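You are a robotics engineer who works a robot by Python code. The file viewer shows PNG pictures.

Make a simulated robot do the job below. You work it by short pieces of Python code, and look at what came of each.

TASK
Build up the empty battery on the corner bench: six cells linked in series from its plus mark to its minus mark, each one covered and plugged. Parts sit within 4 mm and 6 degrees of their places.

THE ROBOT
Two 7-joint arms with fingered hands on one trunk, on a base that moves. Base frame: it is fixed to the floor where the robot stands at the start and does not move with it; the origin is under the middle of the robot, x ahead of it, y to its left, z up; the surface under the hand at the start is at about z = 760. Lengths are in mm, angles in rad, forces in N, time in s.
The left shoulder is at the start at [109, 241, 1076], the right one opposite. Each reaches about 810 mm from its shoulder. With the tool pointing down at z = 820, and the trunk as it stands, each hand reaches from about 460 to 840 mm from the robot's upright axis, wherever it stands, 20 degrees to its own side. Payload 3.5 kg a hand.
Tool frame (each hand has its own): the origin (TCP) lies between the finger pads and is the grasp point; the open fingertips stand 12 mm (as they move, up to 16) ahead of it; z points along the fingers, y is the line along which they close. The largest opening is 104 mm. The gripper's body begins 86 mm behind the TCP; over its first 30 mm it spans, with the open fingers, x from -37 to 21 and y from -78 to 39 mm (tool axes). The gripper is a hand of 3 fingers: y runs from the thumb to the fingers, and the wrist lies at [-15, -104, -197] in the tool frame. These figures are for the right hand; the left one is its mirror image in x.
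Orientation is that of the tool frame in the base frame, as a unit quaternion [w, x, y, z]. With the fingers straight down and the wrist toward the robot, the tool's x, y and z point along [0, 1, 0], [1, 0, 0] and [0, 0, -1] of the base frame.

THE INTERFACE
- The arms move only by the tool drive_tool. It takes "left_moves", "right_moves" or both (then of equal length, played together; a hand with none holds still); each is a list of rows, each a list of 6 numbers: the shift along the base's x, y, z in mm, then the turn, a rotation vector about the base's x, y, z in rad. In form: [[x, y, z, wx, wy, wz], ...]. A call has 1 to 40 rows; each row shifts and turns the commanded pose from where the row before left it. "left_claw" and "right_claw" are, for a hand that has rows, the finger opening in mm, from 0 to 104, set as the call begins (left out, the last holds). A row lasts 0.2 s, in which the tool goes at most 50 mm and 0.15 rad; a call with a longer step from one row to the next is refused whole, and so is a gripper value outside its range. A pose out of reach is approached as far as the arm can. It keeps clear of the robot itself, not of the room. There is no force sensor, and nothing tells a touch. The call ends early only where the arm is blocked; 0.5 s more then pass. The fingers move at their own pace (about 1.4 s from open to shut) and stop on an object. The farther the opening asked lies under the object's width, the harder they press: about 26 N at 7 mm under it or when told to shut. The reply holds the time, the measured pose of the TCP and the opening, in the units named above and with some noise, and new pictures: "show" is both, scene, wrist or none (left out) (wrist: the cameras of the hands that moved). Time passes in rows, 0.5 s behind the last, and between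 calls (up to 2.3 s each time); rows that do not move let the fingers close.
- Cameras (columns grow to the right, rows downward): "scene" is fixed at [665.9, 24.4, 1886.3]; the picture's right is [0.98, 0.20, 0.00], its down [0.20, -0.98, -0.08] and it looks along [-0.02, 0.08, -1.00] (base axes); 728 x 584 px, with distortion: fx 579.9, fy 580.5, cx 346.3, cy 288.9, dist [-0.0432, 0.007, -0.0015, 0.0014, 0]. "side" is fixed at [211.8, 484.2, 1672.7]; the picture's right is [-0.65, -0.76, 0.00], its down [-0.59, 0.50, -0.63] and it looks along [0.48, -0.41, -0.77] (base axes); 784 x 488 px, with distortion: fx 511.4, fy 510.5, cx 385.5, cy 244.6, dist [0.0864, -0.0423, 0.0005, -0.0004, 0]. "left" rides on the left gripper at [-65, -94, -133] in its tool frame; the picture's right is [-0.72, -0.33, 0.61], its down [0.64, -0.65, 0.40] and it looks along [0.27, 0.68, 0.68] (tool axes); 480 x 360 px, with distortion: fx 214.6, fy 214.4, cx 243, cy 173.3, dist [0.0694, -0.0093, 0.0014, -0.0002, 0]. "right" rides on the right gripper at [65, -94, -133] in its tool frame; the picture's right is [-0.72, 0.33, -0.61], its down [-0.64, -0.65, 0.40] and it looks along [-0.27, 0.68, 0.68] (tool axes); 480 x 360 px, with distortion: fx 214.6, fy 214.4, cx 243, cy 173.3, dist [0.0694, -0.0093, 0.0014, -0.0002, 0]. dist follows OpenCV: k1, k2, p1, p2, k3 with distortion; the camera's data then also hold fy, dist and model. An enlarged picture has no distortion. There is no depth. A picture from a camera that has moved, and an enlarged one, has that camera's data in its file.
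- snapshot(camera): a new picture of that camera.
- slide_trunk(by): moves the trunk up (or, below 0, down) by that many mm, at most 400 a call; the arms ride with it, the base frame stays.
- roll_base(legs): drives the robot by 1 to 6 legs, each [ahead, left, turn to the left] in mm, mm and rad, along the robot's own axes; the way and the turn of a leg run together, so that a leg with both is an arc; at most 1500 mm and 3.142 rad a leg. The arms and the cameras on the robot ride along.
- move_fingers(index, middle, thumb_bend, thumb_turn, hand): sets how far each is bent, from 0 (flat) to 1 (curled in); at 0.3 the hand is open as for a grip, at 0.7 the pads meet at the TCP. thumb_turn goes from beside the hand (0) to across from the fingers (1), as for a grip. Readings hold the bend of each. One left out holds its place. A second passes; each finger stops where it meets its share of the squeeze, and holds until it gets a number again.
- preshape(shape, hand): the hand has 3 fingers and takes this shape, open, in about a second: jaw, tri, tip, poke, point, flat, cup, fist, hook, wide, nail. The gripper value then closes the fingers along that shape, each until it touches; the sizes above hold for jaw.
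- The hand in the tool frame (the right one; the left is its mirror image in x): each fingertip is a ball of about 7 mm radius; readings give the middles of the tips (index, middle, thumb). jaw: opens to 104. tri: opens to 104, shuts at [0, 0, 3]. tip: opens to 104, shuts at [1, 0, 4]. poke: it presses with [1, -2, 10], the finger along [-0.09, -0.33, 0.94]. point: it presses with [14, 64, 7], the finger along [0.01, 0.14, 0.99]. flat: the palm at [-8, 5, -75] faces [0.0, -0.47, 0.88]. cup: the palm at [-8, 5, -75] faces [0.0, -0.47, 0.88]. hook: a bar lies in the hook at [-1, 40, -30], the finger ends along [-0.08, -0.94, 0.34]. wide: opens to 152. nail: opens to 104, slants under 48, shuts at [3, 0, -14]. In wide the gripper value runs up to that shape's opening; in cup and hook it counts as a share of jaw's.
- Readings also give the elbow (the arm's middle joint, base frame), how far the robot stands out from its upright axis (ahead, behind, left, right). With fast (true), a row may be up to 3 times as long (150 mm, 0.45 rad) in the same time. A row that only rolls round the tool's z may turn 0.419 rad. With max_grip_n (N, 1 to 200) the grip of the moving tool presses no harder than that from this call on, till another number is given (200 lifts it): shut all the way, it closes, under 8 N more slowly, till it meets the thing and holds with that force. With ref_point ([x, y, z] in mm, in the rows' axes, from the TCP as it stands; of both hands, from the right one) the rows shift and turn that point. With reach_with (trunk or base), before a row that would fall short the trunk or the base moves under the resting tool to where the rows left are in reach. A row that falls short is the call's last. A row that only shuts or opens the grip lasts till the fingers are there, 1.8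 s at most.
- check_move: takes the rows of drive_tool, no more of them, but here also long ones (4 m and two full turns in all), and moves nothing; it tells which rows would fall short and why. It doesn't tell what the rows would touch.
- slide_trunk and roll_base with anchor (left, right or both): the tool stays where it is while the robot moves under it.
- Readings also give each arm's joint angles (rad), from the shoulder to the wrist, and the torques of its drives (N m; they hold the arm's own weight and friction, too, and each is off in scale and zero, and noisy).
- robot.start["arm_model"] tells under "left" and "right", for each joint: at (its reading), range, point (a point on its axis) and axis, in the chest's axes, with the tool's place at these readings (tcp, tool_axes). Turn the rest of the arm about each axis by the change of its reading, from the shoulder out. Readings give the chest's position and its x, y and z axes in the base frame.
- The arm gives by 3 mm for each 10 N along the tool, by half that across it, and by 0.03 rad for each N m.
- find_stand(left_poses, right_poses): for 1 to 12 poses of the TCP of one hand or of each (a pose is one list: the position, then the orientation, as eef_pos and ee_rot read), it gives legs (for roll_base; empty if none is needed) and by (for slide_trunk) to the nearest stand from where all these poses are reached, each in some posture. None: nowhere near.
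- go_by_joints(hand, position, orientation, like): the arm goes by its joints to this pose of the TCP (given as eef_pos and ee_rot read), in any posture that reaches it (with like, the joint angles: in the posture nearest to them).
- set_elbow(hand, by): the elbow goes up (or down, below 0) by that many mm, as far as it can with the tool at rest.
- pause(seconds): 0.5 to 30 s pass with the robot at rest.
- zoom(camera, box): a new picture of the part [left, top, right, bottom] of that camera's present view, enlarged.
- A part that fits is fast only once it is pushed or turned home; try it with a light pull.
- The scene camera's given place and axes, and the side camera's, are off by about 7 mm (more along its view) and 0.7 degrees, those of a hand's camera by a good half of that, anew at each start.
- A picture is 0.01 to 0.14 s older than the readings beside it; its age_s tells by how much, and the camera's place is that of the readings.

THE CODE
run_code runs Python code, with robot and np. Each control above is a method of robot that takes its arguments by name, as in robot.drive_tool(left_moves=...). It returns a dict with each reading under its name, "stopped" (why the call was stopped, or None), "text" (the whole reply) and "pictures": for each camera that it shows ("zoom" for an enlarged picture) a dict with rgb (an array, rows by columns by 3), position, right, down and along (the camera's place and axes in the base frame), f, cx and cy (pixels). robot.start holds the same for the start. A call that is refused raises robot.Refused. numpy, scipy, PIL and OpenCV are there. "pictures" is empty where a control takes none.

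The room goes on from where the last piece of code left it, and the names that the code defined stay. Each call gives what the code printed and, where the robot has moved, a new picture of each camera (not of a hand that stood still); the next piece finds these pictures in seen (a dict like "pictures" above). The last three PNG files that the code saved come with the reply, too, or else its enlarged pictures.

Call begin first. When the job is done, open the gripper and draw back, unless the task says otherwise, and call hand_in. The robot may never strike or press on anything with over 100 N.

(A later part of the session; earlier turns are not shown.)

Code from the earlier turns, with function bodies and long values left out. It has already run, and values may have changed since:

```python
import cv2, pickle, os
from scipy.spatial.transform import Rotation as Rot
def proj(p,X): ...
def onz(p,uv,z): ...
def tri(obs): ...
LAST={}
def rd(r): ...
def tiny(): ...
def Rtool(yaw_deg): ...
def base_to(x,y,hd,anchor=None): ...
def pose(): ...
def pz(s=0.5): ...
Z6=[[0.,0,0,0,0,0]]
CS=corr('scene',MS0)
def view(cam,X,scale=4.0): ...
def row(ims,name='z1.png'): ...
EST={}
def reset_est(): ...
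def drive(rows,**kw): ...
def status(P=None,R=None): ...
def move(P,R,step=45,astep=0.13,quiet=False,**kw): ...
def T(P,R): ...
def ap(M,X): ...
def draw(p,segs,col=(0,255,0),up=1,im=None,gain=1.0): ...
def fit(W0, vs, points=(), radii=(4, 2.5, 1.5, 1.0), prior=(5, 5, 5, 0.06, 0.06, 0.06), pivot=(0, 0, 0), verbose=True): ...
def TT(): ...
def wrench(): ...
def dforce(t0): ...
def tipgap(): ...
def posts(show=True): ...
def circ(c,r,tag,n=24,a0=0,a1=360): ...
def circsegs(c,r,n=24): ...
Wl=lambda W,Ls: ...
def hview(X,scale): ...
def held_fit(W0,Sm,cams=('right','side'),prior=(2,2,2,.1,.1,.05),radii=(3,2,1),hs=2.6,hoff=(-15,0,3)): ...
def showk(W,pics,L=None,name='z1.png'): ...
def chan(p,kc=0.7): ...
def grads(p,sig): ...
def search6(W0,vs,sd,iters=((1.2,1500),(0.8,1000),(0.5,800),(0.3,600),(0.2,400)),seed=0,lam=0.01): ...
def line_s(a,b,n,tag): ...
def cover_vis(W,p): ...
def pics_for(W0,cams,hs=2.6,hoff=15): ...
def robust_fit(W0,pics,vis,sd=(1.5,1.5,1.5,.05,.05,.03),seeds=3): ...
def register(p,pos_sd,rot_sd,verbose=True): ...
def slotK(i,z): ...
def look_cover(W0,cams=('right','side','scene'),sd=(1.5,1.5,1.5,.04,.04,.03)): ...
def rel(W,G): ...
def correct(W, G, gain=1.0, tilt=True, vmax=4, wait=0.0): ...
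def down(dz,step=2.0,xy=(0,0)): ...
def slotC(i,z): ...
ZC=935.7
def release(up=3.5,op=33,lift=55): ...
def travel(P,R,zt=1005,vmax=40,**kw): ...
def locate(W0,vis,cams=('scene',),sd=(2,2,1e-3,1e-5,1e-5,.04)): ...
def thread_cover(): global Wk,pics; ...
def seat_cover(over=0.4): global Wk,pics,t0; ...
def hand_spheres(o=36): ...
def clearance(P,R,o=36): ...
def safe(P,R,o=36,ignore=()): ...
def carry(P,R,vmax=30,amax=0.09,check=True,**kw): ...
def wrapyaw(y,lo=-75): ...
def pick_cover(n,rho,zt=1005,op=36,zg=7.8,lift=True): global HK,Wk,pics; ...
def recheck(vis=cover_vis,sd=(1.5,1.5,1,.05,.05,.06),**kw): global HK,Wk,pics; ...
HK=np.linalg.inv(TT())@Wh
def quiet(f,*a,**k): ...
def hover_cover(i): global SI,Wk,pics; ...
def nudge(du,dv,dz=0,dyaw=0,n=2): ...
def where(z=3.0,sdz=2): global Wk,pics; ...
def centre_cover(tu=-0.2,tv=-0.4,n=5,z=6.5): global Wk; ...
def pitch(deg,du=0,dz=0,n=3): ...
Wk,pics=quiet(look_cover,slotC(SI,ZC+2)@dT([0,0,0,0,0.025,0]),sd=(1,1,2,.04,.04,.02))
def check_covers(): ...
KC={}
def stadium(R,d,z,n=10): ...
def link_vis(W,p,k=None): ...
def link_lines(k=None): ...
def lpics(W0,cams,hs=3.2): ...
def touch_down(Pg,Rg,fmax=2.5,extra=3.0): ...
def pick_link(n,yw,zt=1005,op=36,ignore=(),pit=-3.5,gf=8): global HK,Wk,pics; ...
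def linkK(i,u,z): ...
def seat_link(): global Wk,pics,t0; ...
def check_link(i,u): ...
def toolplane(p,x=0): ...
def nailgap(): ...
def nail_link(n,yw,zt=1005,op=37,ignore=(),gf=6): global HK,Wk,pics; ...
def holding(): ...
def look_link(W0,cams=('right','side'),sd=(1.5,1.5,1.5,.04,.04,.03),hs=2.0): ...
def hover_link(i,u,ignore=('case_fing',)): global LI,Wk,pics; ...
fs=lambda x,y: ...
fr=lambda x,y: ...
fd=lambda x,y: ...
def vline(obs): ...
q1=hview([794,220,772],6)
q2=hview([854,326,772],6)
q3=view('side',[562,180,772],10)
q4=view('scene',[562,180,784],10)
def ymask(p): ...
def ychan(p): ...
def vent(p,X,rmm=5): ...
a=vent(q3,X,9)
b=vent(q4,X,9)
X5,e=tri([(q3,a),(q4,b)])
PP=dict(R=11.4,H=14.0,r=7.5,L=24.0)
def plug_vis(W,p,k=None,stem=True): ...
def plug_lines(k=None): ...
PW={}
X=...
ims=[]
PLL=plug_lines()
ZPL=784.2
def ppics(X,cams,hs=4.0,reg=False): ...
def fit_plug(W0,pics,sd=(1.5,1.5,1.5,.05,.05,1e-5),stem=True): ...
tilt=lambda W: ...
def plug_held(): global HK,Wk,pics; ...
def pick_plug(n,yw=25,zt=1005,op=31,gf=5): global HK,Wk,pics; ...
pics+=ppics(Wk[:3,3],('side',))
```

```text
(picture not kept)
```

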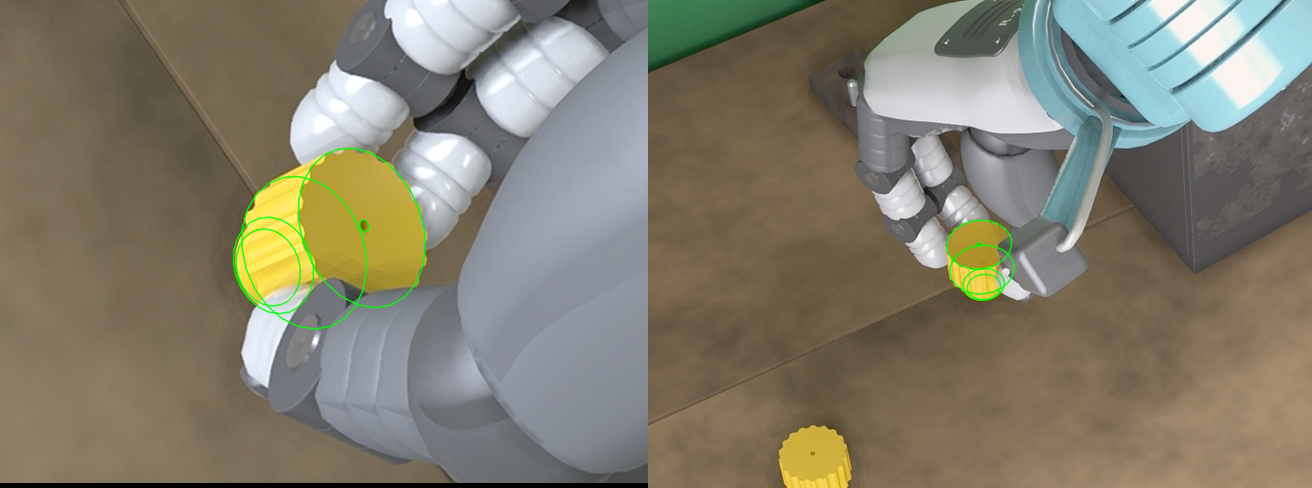

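```python
import inspect
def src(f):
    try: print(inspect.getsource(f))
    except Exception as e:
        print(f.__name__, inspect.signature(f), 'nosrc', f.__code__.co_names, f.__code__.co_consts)
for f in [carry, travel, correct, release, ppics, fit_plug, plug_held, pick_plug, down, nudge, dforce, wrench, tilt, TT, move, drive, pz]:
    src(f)
print(TT()); print(HK); print(PW)
for i in range(1,7): print(i, KC[i][:3,3])
```

```text
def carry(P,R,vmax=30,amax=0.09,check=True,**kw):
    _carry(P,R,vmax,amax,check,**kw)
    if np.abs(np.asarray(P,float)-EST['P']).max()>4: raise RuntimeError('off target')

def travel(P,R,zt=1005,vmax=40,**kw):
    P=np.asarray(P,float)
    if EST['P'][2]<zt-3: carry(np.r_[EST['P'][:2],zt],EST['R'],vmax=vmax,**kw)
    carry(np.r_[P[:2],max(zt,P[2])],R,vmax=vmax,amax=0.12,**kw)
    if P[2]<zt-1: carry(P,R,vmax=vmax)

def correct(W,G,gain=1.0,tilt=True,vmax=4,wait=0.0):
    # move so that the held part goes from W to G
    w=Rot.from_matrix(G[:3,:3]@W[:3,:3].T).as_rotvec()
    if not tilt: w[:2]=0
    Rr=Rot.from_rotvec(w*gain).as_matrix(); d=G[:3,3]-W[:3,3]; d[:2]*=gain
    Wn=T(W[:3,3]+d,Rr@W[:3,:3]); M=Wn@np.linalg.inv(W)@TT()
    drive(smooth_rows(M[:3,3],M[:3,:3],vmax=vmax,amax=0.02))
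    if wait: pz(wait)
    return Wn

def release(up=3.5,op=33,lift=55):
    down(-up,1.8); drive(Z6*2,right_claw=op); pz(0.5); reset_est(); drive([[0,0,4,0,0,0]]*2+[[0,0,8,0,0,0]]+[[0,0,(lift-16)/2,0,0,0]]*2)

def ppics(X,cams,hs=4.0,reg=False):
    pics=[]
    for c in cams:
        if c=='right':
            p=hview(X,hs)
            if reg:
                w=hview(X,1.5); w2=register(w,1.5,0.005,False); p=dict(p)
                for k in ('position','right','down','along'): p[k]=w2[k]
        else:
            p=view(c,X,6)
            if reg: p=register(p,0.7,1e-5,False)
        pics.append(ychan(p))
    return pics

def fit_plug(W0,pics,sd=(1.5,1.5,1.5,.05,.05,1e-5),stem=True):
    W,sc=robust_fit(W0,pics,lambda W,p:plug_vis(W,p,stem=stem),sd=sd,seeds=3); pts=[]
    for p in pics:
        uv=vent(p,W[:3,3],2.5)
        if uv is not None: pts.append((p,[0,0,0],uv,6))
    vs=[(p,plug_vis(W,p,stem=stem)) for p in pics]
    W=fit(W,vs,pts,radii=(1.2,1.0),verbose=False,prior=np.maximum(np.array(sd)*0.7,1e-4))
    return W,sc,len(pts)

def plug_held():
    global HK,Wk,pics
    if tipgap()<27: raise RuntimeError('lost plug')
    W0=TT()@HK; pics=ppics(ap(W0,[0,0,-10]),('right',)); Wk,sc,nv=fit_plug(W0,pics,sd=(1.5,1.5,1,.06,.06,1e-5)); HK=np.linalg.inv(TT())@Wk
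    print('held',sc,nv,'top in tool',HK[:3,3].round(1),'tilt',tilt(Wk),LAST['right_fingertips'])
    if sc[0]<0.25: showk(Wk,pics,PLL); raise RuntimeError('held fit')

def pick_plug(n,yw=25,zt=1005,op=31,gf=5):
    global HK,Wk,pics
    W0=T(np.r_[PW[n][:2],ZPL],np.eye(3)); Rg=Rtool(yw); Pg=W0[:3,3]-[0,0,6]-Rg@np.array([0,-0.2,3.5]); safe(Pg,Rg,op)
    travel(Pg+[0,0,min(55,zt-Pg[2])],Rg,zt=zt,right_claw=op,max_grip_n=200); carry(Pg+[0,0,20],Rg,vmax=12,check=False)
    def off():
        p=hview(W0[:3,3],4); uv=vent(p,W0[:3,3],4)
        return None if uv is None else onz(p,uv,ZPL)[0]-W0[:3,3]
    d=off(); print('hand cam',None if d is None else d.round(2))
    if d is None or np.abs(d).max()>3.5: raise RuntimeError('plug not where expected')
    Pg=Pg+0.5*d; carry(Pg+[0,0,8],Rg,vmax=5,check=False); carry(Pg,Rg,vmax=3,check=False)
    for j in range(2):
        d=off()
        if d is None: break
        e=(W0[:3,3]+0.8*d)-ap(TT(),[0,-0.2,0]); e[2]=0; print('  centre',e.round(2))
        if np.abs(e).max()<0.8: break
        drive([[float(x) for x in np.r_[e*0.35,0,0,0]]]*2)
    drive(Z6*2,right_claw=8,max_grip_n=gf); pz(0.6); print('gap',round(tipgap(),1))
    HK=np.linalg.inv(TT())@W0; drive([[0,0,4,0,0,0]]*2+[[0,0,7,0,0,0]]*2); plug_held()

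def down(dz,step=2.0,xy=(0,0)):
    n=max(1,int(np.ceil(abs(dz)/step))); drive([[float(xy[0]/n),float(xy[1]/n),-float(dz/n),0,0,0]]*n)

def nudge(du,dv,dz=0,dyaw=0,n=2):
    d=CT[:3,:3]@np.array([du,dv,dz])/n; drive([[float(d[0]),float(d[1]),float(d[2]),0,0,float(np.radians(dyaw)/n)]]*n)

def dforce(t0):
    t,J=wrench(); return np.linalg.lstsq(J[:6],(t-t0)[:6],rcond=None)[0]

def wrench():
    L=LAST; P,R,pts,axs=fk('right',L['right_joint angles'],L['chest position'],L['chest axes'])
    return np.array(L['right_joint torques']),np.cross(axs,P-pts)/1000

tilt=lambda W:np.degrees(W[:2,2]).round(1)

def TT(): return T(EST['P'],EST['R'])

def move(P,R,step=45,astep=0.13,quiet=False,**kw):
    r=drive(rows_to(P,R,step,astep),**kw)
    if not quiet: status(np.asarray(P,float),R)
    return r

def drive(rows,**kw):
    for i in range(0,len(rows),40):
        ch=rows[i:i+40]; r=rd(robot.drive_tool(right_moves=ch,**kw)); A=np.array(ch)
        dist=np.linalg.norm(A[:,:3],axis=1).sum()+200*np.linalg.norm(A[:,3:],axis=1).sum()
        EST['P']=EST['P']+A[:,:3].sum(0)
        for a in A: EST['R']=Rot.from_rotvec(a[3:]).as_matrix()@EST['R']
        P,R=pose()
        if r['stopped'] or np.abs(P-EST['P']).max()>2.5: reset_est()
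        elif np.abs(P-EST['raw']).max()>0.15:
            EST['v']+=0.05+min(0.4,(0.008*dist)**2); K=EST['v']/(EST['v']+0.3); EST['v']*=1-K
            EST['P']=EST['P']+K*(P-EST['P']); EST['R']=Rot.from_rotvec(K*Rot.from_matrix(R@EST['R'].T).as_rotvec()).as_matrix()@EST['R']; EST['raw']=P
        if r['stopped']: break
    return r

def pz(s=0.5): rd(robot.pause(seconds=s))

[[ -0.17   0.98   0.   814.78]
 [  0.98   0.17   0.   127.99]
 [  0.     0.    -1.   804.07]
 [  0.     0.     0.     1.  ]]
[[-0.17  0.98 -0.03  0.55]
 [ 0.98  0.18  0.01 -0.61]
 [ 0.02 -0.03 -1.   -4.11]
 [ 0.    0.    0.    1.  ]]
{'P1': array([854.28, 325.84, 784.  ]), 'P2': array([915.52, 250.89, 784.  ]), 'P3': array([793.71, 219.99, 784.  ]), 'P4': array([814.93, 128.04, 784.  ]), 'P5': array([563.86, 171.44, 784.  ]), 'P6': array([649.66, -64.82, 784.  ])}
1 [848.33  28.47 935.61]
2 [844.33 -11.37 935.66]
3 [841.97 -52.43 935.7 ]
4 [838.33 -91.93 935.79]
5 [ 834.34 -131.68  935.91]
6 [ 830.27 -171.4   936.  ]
at 1214 s; pictures: none, as the robot has not moved
```

```python
def plugG(i,z,W):
    # goal frame with same yaw as W
    y=np.arctan2(W[1,0],W[0,0]); return T(np.r_[KC[i][:2,3],z],Rot.from_rotvec([0,0,y]).as_matrix())
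def plug_meas(i,cams=('right','side'),sd=(1.5,1.5,1.2,.05,.05,1e-5),stem=True,upd=True):
    global HK,Wk,pics
    W0=TT()@HK; pics=ppics(ap(W0,[0,0,-12]),cams,reg=True); Wk,sc,nv=fit_plug(W0,pics,sd=sd,stem=stem)
    if upd: HK=np.linalg.inv(TT())@Wk
    tip=ap(Wk,[0,0,-24]); print('plug',sc,nv,'top',(Wk[:3,3]-np.r_[KC[i][:2,3],0]).round(2),'stem tip',(tip-np.r_[KC[i][:2,3],0]).round(2),'tilt',tilt(Wk),'in tool',(np.linalg.inv(TT())@Wk)[:3,3].round(1),'gap',round(tipgap(),1))
    return sc
def plug_over(i,yw=10,z=980):
    R=Rtool(yw); P=np.r_[KC[i][:2,3],z]-R@HK[:3,3]
    safe(P,R,24,ignore=('case_fing',)); travel(P,R,zt=1008,vmax=30)
print(clearance(np.r_[KC[1][:2,3],976],Rtool(10),24))
plug_over(1,10,984)
plug_meas(1); showk(Wk,pics,PLL)
```

```text
{'case_fing': 28, 'back_fing': 77, 'left_fing': 388, 'case_body': 104, 'back_body': 85, 'left_body': 360}
est [ 815.8  128.3 1008.7] err [-1.  -0.3 -0.7] [-0.04  0.03 -0.01] raw [816.3, 128.5, 1009.1] open 17.3 elbz 1245.3
est [ 848.7   28.8 1006.5] err [ 0.4 -0.8  1.5] [-0.12  0.1  -0.04] raw [848.5, 29.2, 1005.8] open 15.8 elbz 1236.5
est [849.   27.5 980.2] err [ 0.1  0.5 -0.3] [ 0.06 -0.2   0.25] raw [848.9, 27.0, 980.5] open 15.8 elbz 1224.9
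plug [0.6, 0.61] 2 top [  1.77  -2.57 982.82] stem tip [  1.34  -1.39 958.85] tilt [ 1.  -2.8] in tool [-1.8  0.8 -2.6] gap 32.2
at 1219 s; pictures: scene, right, side, z1.png
```

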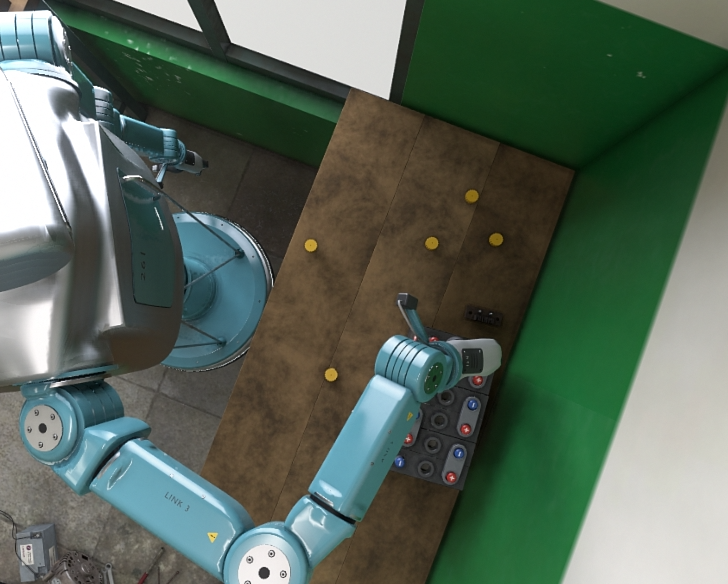

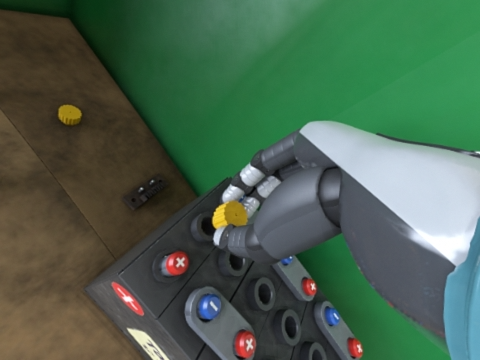

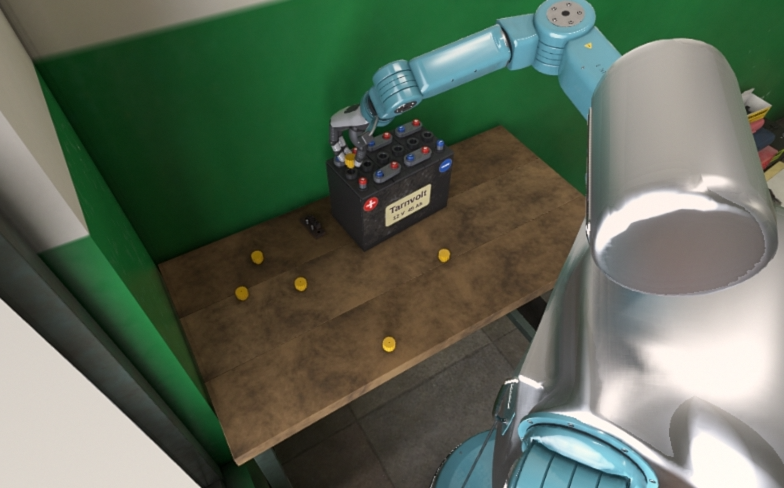

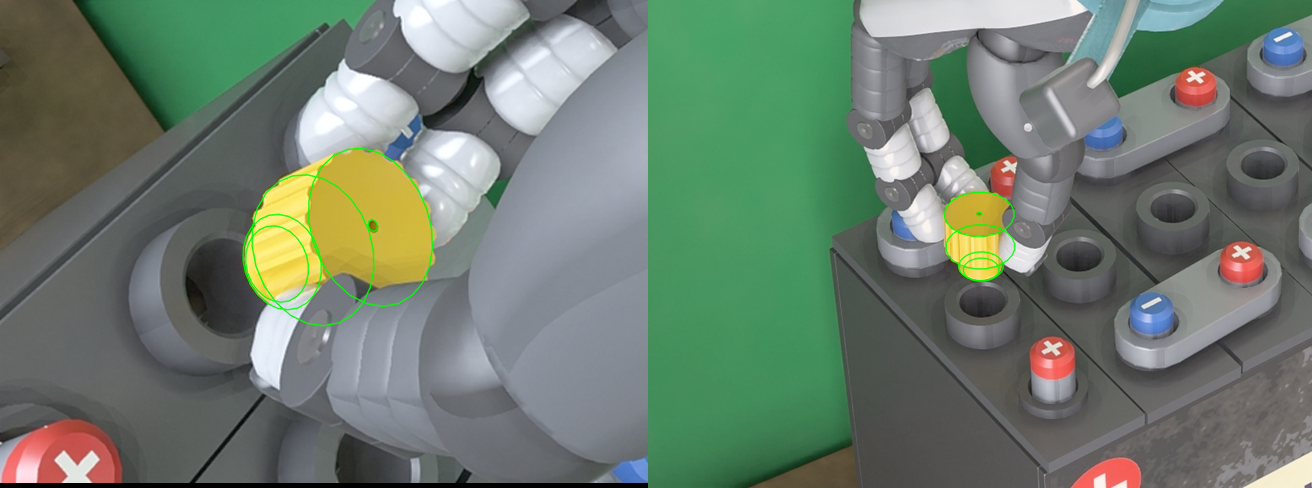

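```python
def ring(c,r,n=40): 
    t=np.linspace(0,2*np.pi,n+1); return np.c_[c[0]+r*np.cos(t),c[1]+r*np.sin(t),np.full(n+1,c[2])]
print(type(PLL),np.array(PLL[0]).shape)
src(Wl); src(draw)
correct(Wk,plugG(1,975,Wk),gain=0.8,vmax=3,wait=0.5)
plug_meas(1)
def showp(i,W=None,name='z1.png'):
    W=Wk if W is None else W
    N=np.r_[KC[i][:2,3],946.7]; L=list(Wl(W,PLL))
    for r in (8.9,12.9):
        c=ring(N,r); L+=[(c[j],c[j+1]) for j in range(len(c)-1)]
    showk(np.eye(4),pics,L,name)
showp(1)
```

```text
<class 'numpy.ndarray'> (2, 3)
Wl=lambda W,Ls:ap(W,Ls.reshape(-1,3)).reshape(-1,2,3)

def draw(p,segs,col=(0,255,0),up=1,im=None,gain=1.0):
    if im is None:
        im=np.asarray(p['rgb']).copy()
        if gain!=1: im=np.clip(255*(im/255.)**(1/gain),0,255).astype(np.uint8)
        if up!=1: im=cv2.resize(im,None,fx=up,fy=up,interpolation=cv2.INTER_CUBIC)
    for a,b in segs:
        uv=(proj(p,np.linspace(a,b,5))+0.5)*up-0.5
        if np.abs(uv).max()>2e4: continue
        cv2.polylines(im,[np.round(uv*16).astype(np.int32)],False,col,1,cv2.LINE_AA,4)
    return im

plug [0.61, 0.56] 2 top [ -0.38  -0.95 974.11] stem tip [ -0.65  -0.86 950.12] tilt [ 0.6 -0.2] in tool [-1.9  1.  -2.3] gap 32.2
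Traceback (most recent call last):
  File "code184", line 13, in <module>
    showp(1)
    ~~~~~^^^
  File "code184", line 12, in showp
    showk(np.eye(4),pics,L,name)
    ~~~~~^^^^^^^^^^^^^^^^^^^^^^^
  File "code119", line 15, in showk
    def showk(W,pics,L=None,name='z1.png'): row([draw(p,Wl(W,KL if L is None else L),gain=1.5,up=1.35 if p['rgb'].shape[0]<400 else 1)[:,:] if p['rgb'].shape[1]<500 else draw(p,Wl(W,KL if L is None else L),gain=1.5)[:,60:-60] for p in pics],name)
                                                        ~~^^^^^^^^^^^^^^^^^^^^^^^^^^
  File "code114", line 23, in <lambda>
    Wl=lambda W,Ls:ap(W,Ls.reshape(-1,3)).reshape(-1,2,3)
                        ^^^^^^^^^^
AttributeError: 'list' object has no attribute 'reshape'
at 1220 s; pictures: scene, right, side, 3596_zoom.png, 3598_zoom.png, 3600_zoom.png
```

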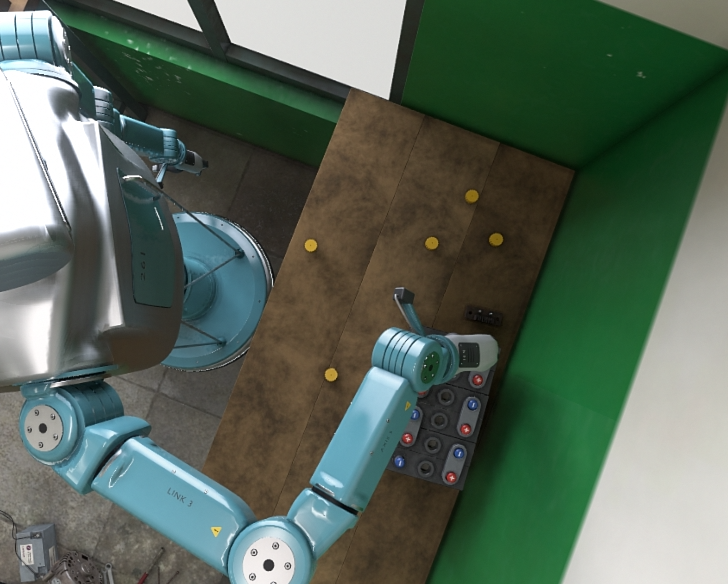

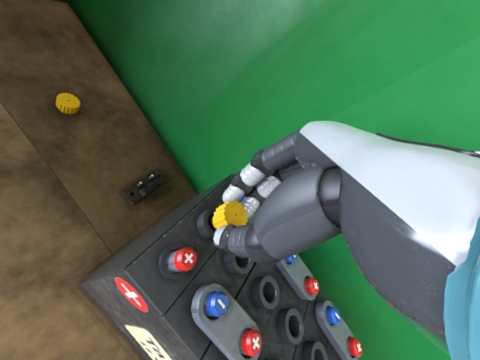

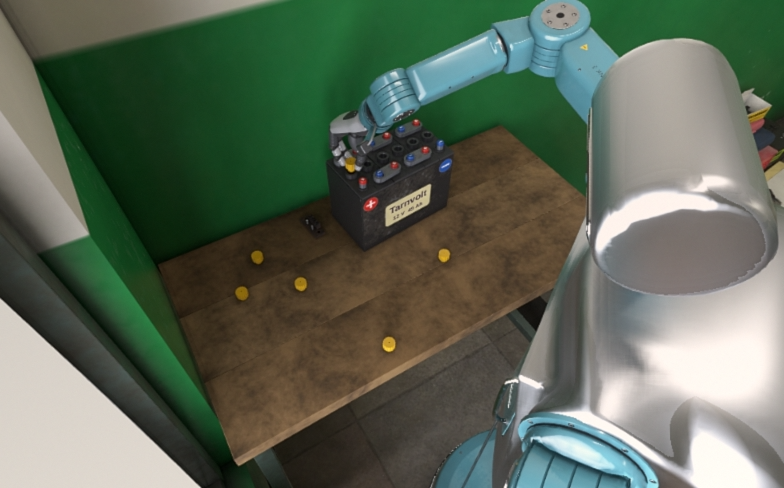

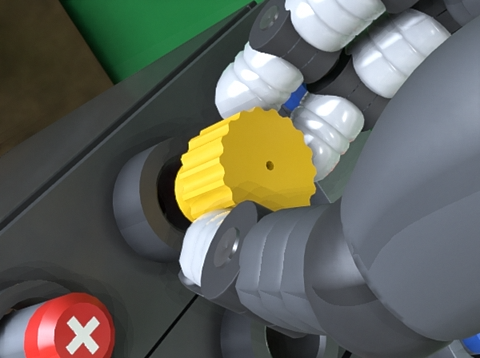

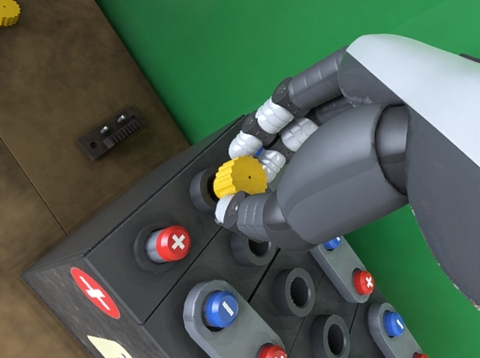

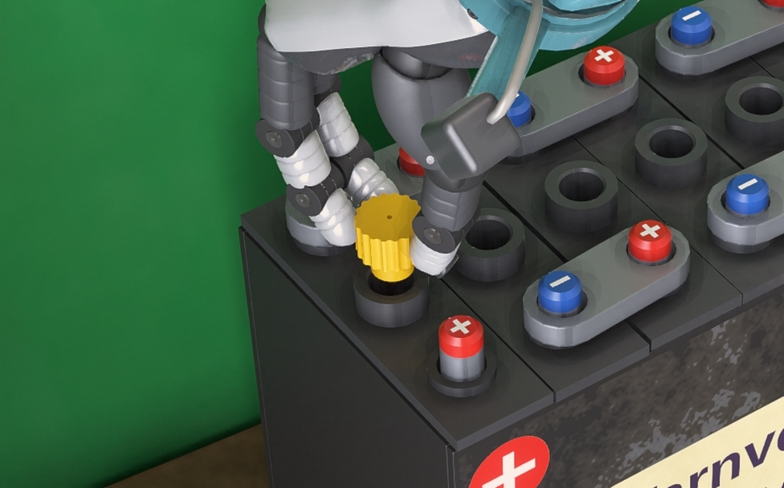

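```python
def showp(i,W=None,name='z1.png'):
    W=Wk if W is None else W
    N=np.r_[KC[i][:2,3],946.7]; L=list(Wl(W,PLL))
    for r in (8.9,12.9):
        c=ring(N,r); L+=[np.array((c[j],c[j+1])) for j in range(len(c)-1)]
    showk(np.eye(4),pics,np.array(L),name)
showp(1)
```

```text
at 1220 s; pictures: z1.png
```

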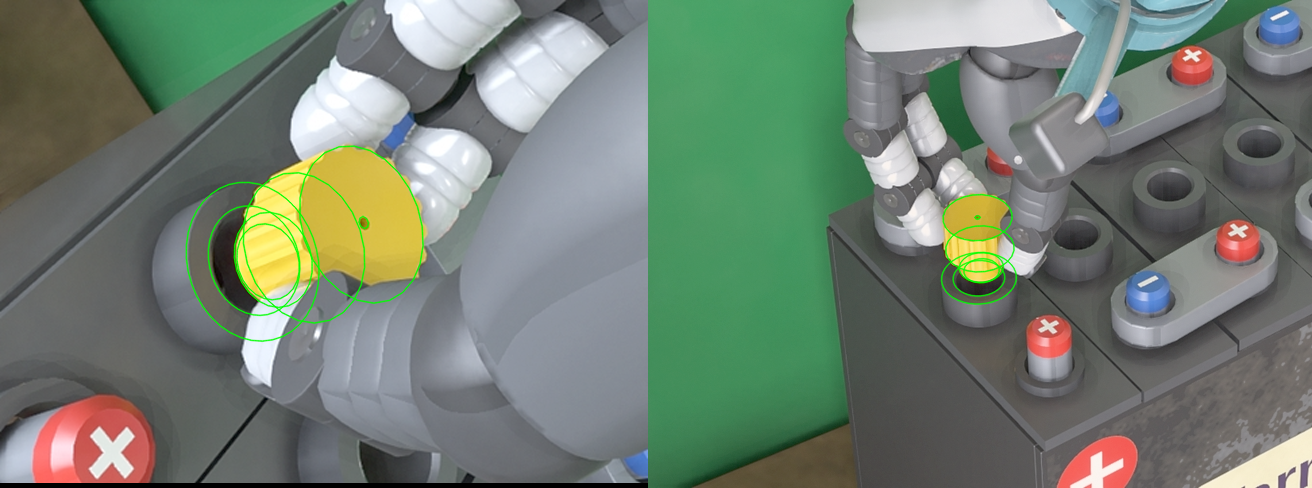

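```python
correct(Wk,plugG(1,972.5,Wk),gain=0.8,tilt=False,vmax=1.5,wait=0.5); plug_meas(1)
t0=wrench()[0]
for j in range(2):
    down(3,1.5); pz(0.5); print('F',dforce(t0).round(1),'z',EST['P'][2].round(1)); plug_meas(1,stem=False)
showp(1)
```

```text
plug [0.5, 0.61] 2 top [ -0.59  -0.   972.18] stem tip [ -0.82   0.08 948.18] tilt [ 0.6 -0.2] in tool [-1.3  0.9 -1.9] gap 32.2
F [ 0.1 -0.  -0.5] z 967.2
plug [0.52, 0.6] 2 top [ -1.07   0.3  969.54] stem tip [ -0.67   0.38 945.54] tilt [-1.  -0.2] in tool [-0.8  0.7 -2.3] gap 31.0
F [-1.1  0.1 -1.5] z 964.9
plug [0.46, 0.6] 2 top [ -0.42   0.07 968.26] stem tip [ -0.17   0.05 944.26] tilt [-0.6  0. ] in tool [-1.2  1.  -3.4] gap 31.0
at 1224 s; pictures: scene, right, side, z1.png
```

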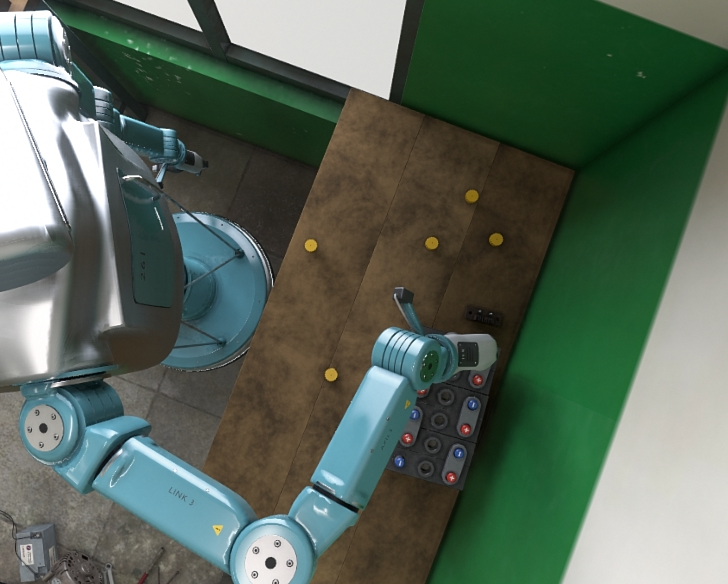

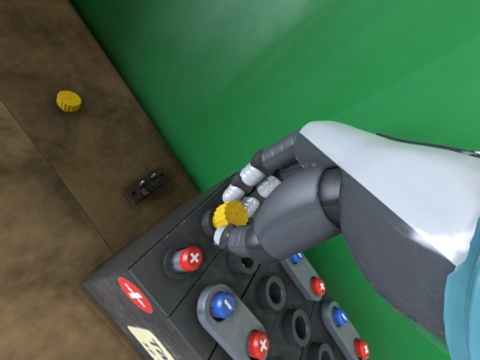

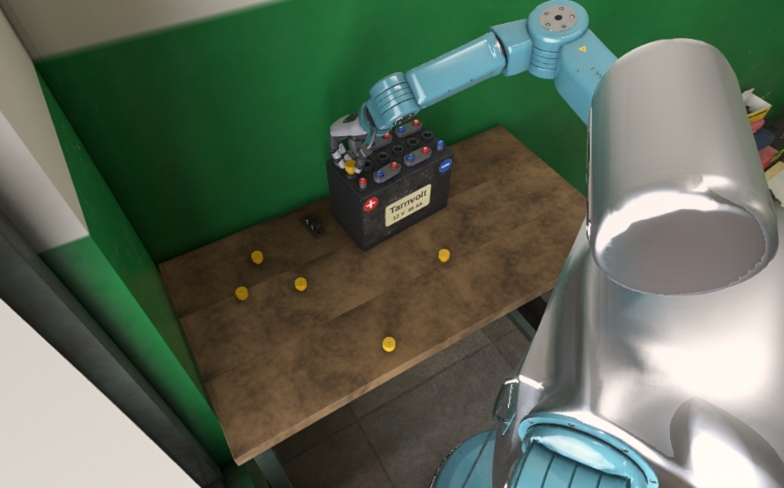

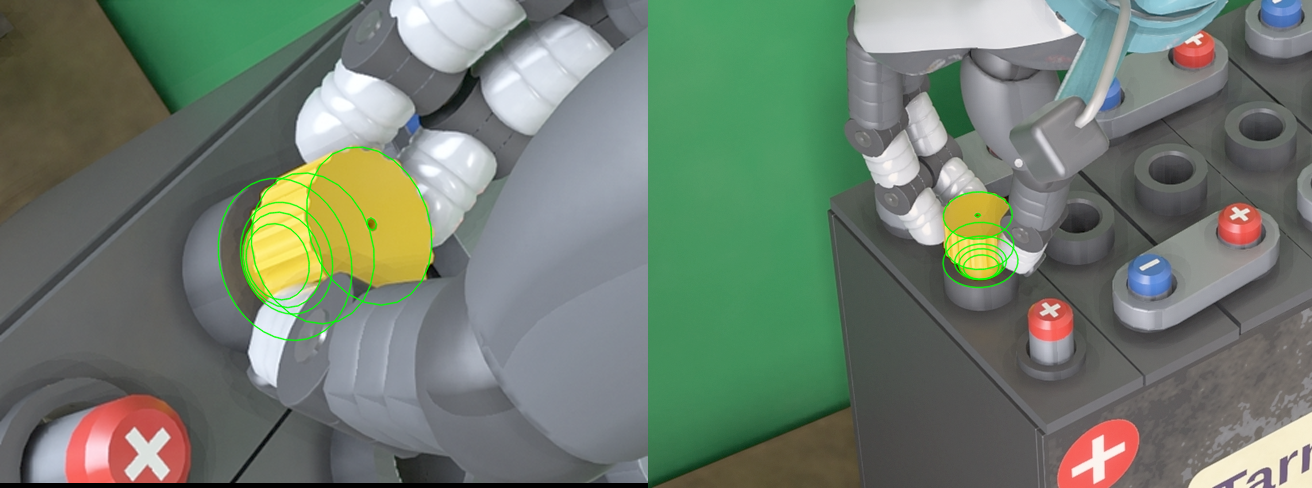

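```python
for j in range(3):
    down(2.5,1.25); pz(0.5); F=dforce(t0); print('F',F.round(1),'z',EST['P'][2].round(1)); plug_meas(1,stem=False)
    if np.abs(F).max()>8: break
showp(1)
```

```text
F [-0.8  0.  -0.4] z 962.7
plug [0.54, 0.52] 2 top [ -0.3    0.37 965.02] stem tip [ -0.31   0.24 941.02] tilt [0.  0.3] in tool [-1.1  1.  -2.3] gap 31.0
F [-0.8  0.6 -0.1] z 959.9
plug [0.56, 0.5] 2 top [ -0.24   0.75 962.34] stem tip [ -0.11   0.53 938.34] tilt [-0.3  0.5] in tool [-0.8  1.6 -2.4] gap 31.0
F [-1.   0.1 -0.8] z 957.4
plug [0.54, 0.6] 2 top [ -0.41   0.73 960.7 ] stem tip [ -0.26   0.59 936.7 ] tilt [-0.4  0.3] in tool [-0.9  1.3 -3.2] gap 31.0
at 1227 s; pictures: scene, right, side, z1.png
```

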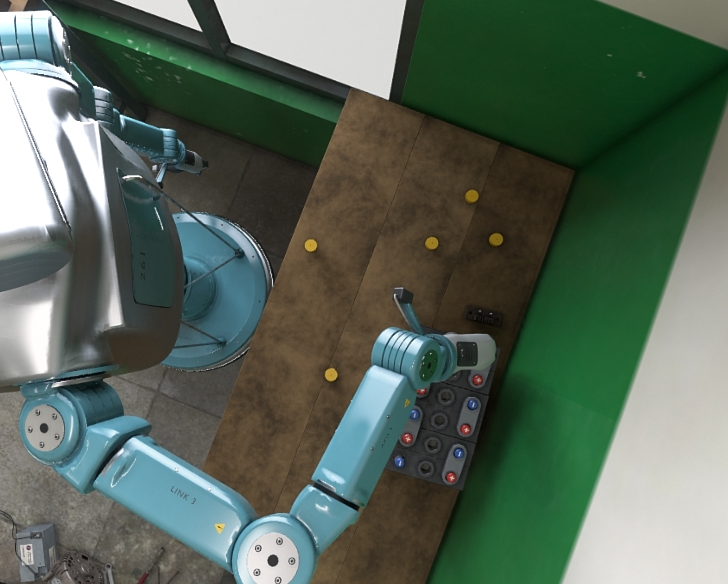

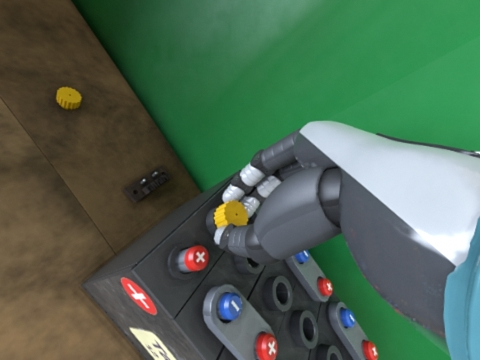

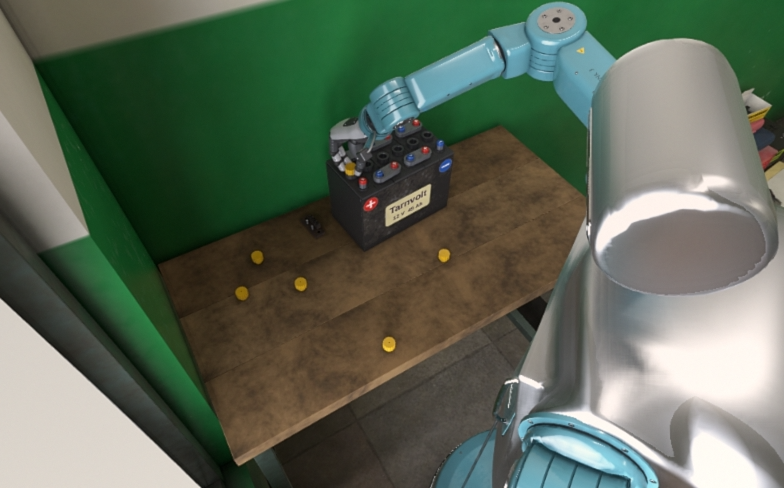

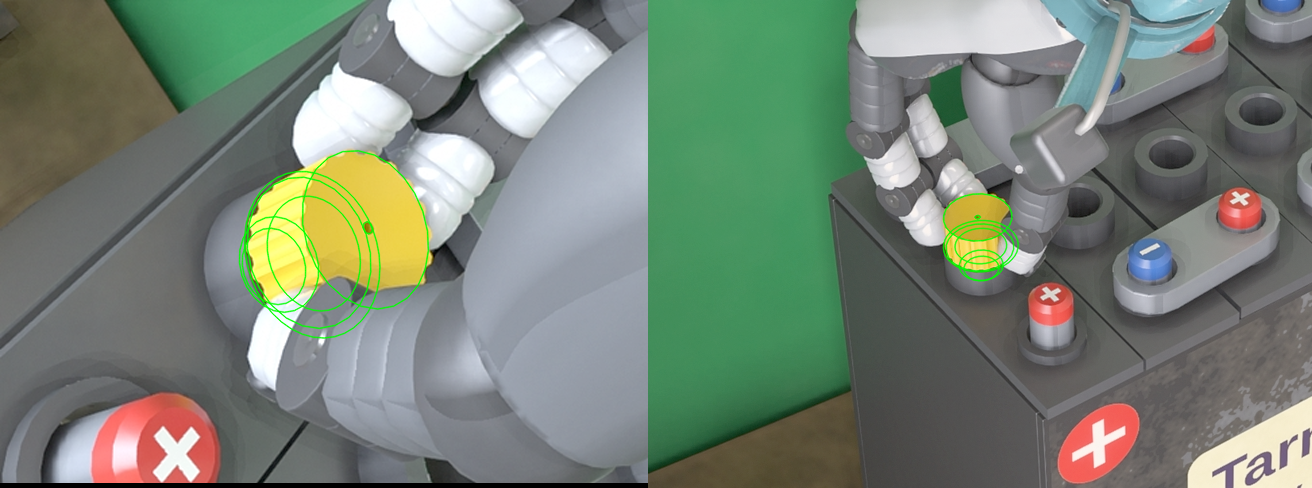

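```python
for j in range(3):
    down(1.5,0.75); pz(0.5); F=dforce(t0); print('F',F.round(1),'z',EST['P'][2].round(1),'raw',pose()[0].round(1),LAST['right_fingertips']); plug_meas(1,stem=False,upd=False)
    if np.abs(F).max()>10: break
showp(1)
```

```text
F [-2.  -0.6 -1.4] z 956.4 raw [846.6  29.8 957.4] [[9.4, 15.9, 4.1], [-9.4, 14.6, 4.0], [-0.5, -16.0, 3.6]]
plug [0.58, 0.62] 2 top [ -0.12   0.55 960.24] stem tip [  0.26   0.43 936.24] tilt [-0.9  0.3] in tool [-1.2  1.5 -3.8] gap 31.2
F [-1.9 -0.1 -3.6] z 955.5 raw [847.3  29.9 956.5] [[9.4, 15.9, 4.1], [-9.4, 14.6, 4.0], [-0.5, -16.0, 3.6]]
plug [0.58, 0.65] 2 top [ -0.65   0.55 960.44] stem tip [ -0.44   0.75 936.44] tilt [-0.5 -0.5] in tool [-1.2  0.8 -4.9] gap 31.2
F [-1.8  0.  -4.8] z 954.7 raw [847.5  29.9 956.3] [[9.4, 15.9, 4.1], [-8.8, 14.3, 4.3], [0.0, -17.0, 3.6]]
plug [0.58, 0.63] 2 top [ -0.54   0.4  960.27] stem tip [ -0.05   0.83 936.28] tilt [-1.2 -1. ] in tool [-1.3  0.6 -5.5] gap 32.1
at 1231 s; pictures: scene, side, z1.png
```

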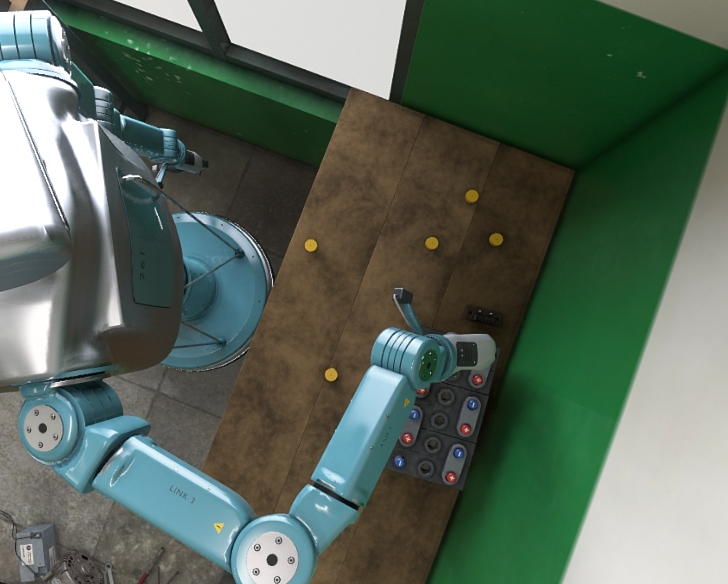

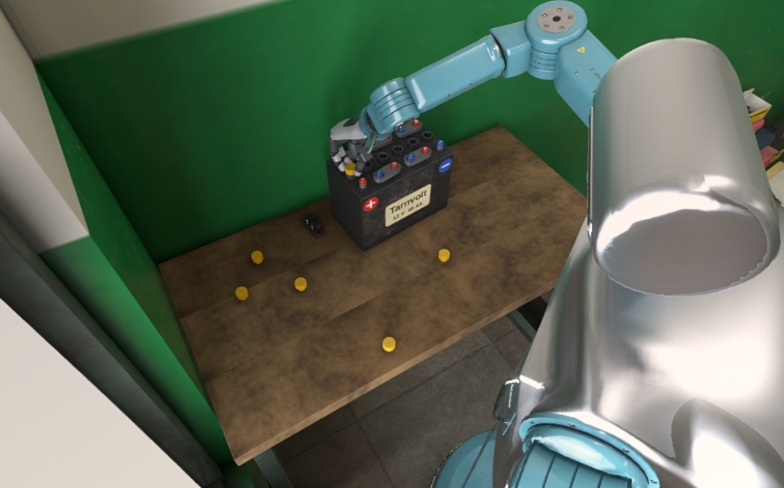

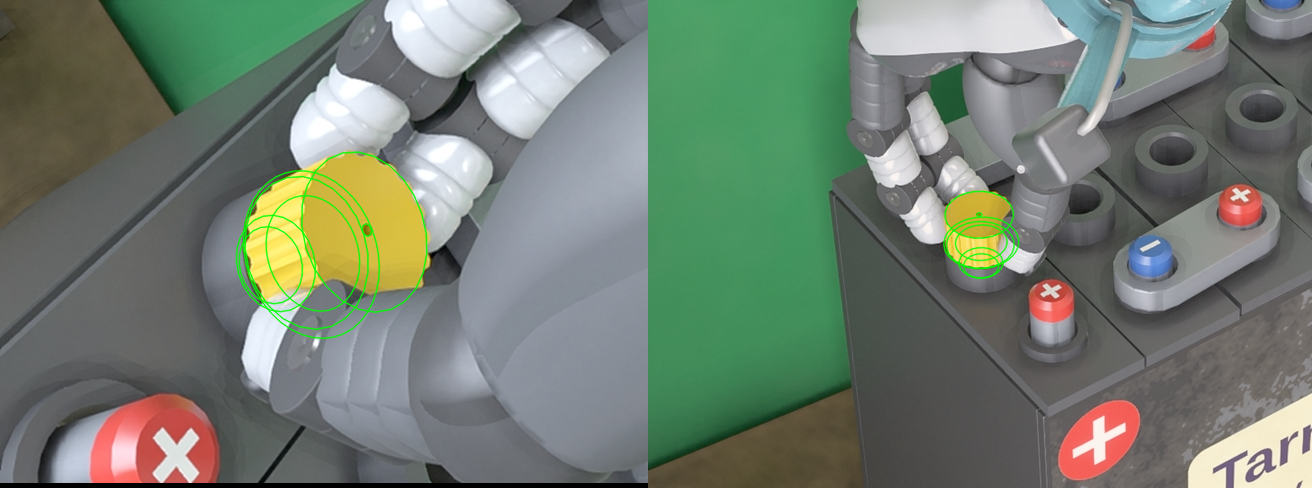

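```python
for j in range(2):
    down(1.5,0.75); pz(0.5); F=dforce(t0); print('F',F.round(1),'z',EST['P'][2].round(1),'raw',pose()[0].round(1)); plug_meas(1,stem=False,upd=False)
    if np.abs(F).max()>10: break
for j in range(5):
    down(-2,1); pz(0.5); F=dforce(t0); print('up F',F.round(1),'z',EST['P'][2].round(1),'raw',pose()[0].round(1)); plug_meas(1,stem=False,upd=False)
    if F[2]>4 or Wk[2,3]>962.3: break
showp(1)
```

```text
F [-3.8 -0.5 -5.7] z 956.2 raw [847.4  29.9 956.2]
plug [0.6, 0.62] 2 top [ -0.1    0.14 959.83] stem tip [  0.47   0.68 935.85] tilt [-1.4 -1.3] in tool [-1.6  0.6 -3.6] gap 31.9
F [-4.6  1.4 -8. ] z 955.2 raw [848.3  29.6 955.5]
plug [0.62, 0.58] 2 top [ -0.18  -0.14 960.22] stem tip [ -0.31   0.15 936.23] tilt [ 0.3 -0.7] in tool [-1.6  0.1 -5. ] gap 31.4
up F [-3.   2.  -6.8] z 956.6 raw [848.3  29.4 955.7]
plug [0.5, 0.56] 2 top [  0.32  -0.46 959.75] stem tip [  0.29   0.33 935.76] tilt [ 0.1 -1.9] in tool [-1.8  0.4 -3.1] gap 31.4
up F [-3.8  1.5 -4. ] z 955.9 raw [848.1  29.4 955.9]
plug [0.58, 0.54] 2 top [  0.13  -0.46 959.91] stem tip [ -0.15  -0.32 935.91] tilt [ 0.7 -0.3] in tool [-1.6  0.1 -3.9] gap 31.4
up F [-2.6  1.3 -2.4] z 957.4 raw [846.5  29.5 956.9]
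plug [0.58, 0.56] 2 top [  0.    -0.29 960.16] stem tip [ -0.11   0.17 936.17] tilt [ 0.3 -1.1] in tool [-1.5  1.  -2.7] gap 31.6
up F [-1.8  2.3 -1.1] z 959.4 raw [846.4  29.6 957.1]
plug [0.6, 0.56] 2 top [ -0.24  -0.15 960.43] stem tip [ -0.13   0.29 936.43] tilt [-0.3 -1.1] in tool [-1.3  0.8 -1. ] gap 31.6
up F [-4.3  0.7  1.5] z 958.1 raw [846.1  29.5 958.2]
plug [0.6, 0.58] 2 top [ -0.28   0.14 960.9 ] stem tip [ -0.41   0.28 936.9 ] tilt [ 0.3 -0.3] in tool [-1.3  1.8 -2.7] gap 31.6
at 1238 s; pictures: scene, side, z1.png
```

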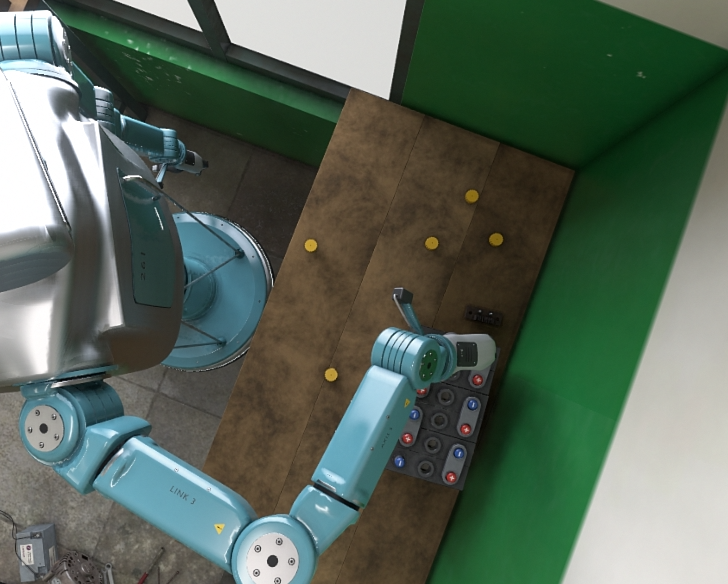

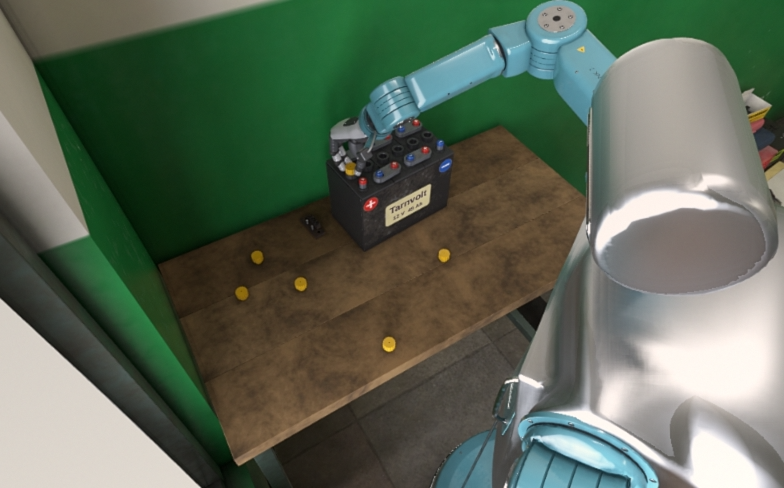

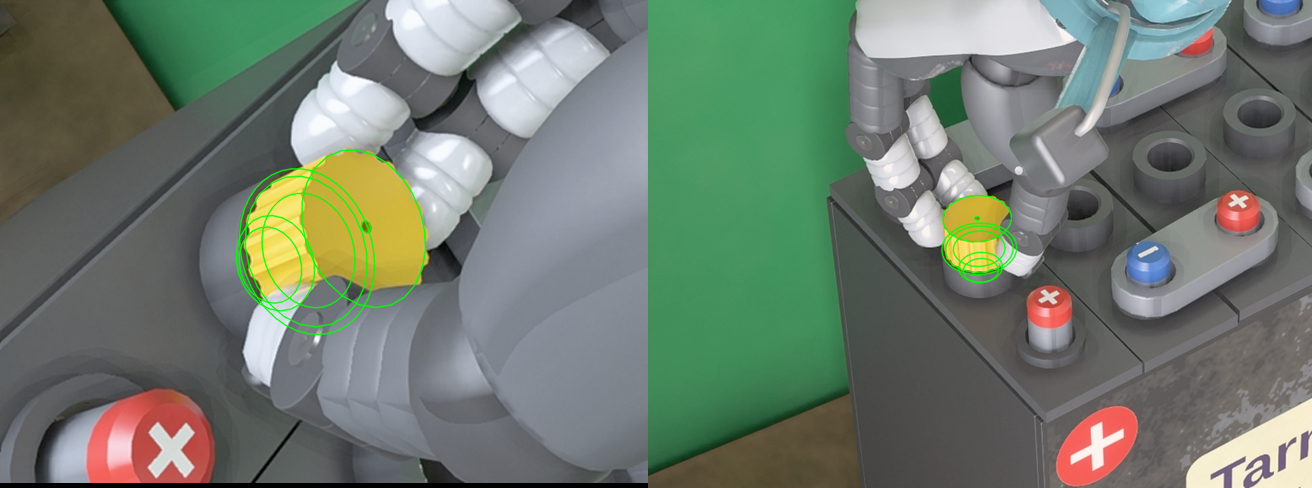

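```python
for j in range(2):
    down(-1.5,0.75); pz(0.5); F=dforce(t0); print('up F',F.round(1),'z',EST['P'][2].round(1),'raw',pose()[0].round(1)); plug_meas(1,stem=False,upd=False)
    if F[2]>5 or Wk[2,3]>962.5: break
showp(1)
```

```text
up F [-1.4  1.   1.6] z 960.1 raw [848.   29.6 960.9]
plug [0.54, 0.62] 2 top [ -0.32   1.14 962.67] stem tip [ -0.19   0.89 938.67] tilt [-0.3  0.6] in tool [-0.2  1.  -2.5] gap 31.6
at 1239 s; pictures: scene, side, z1.png
```

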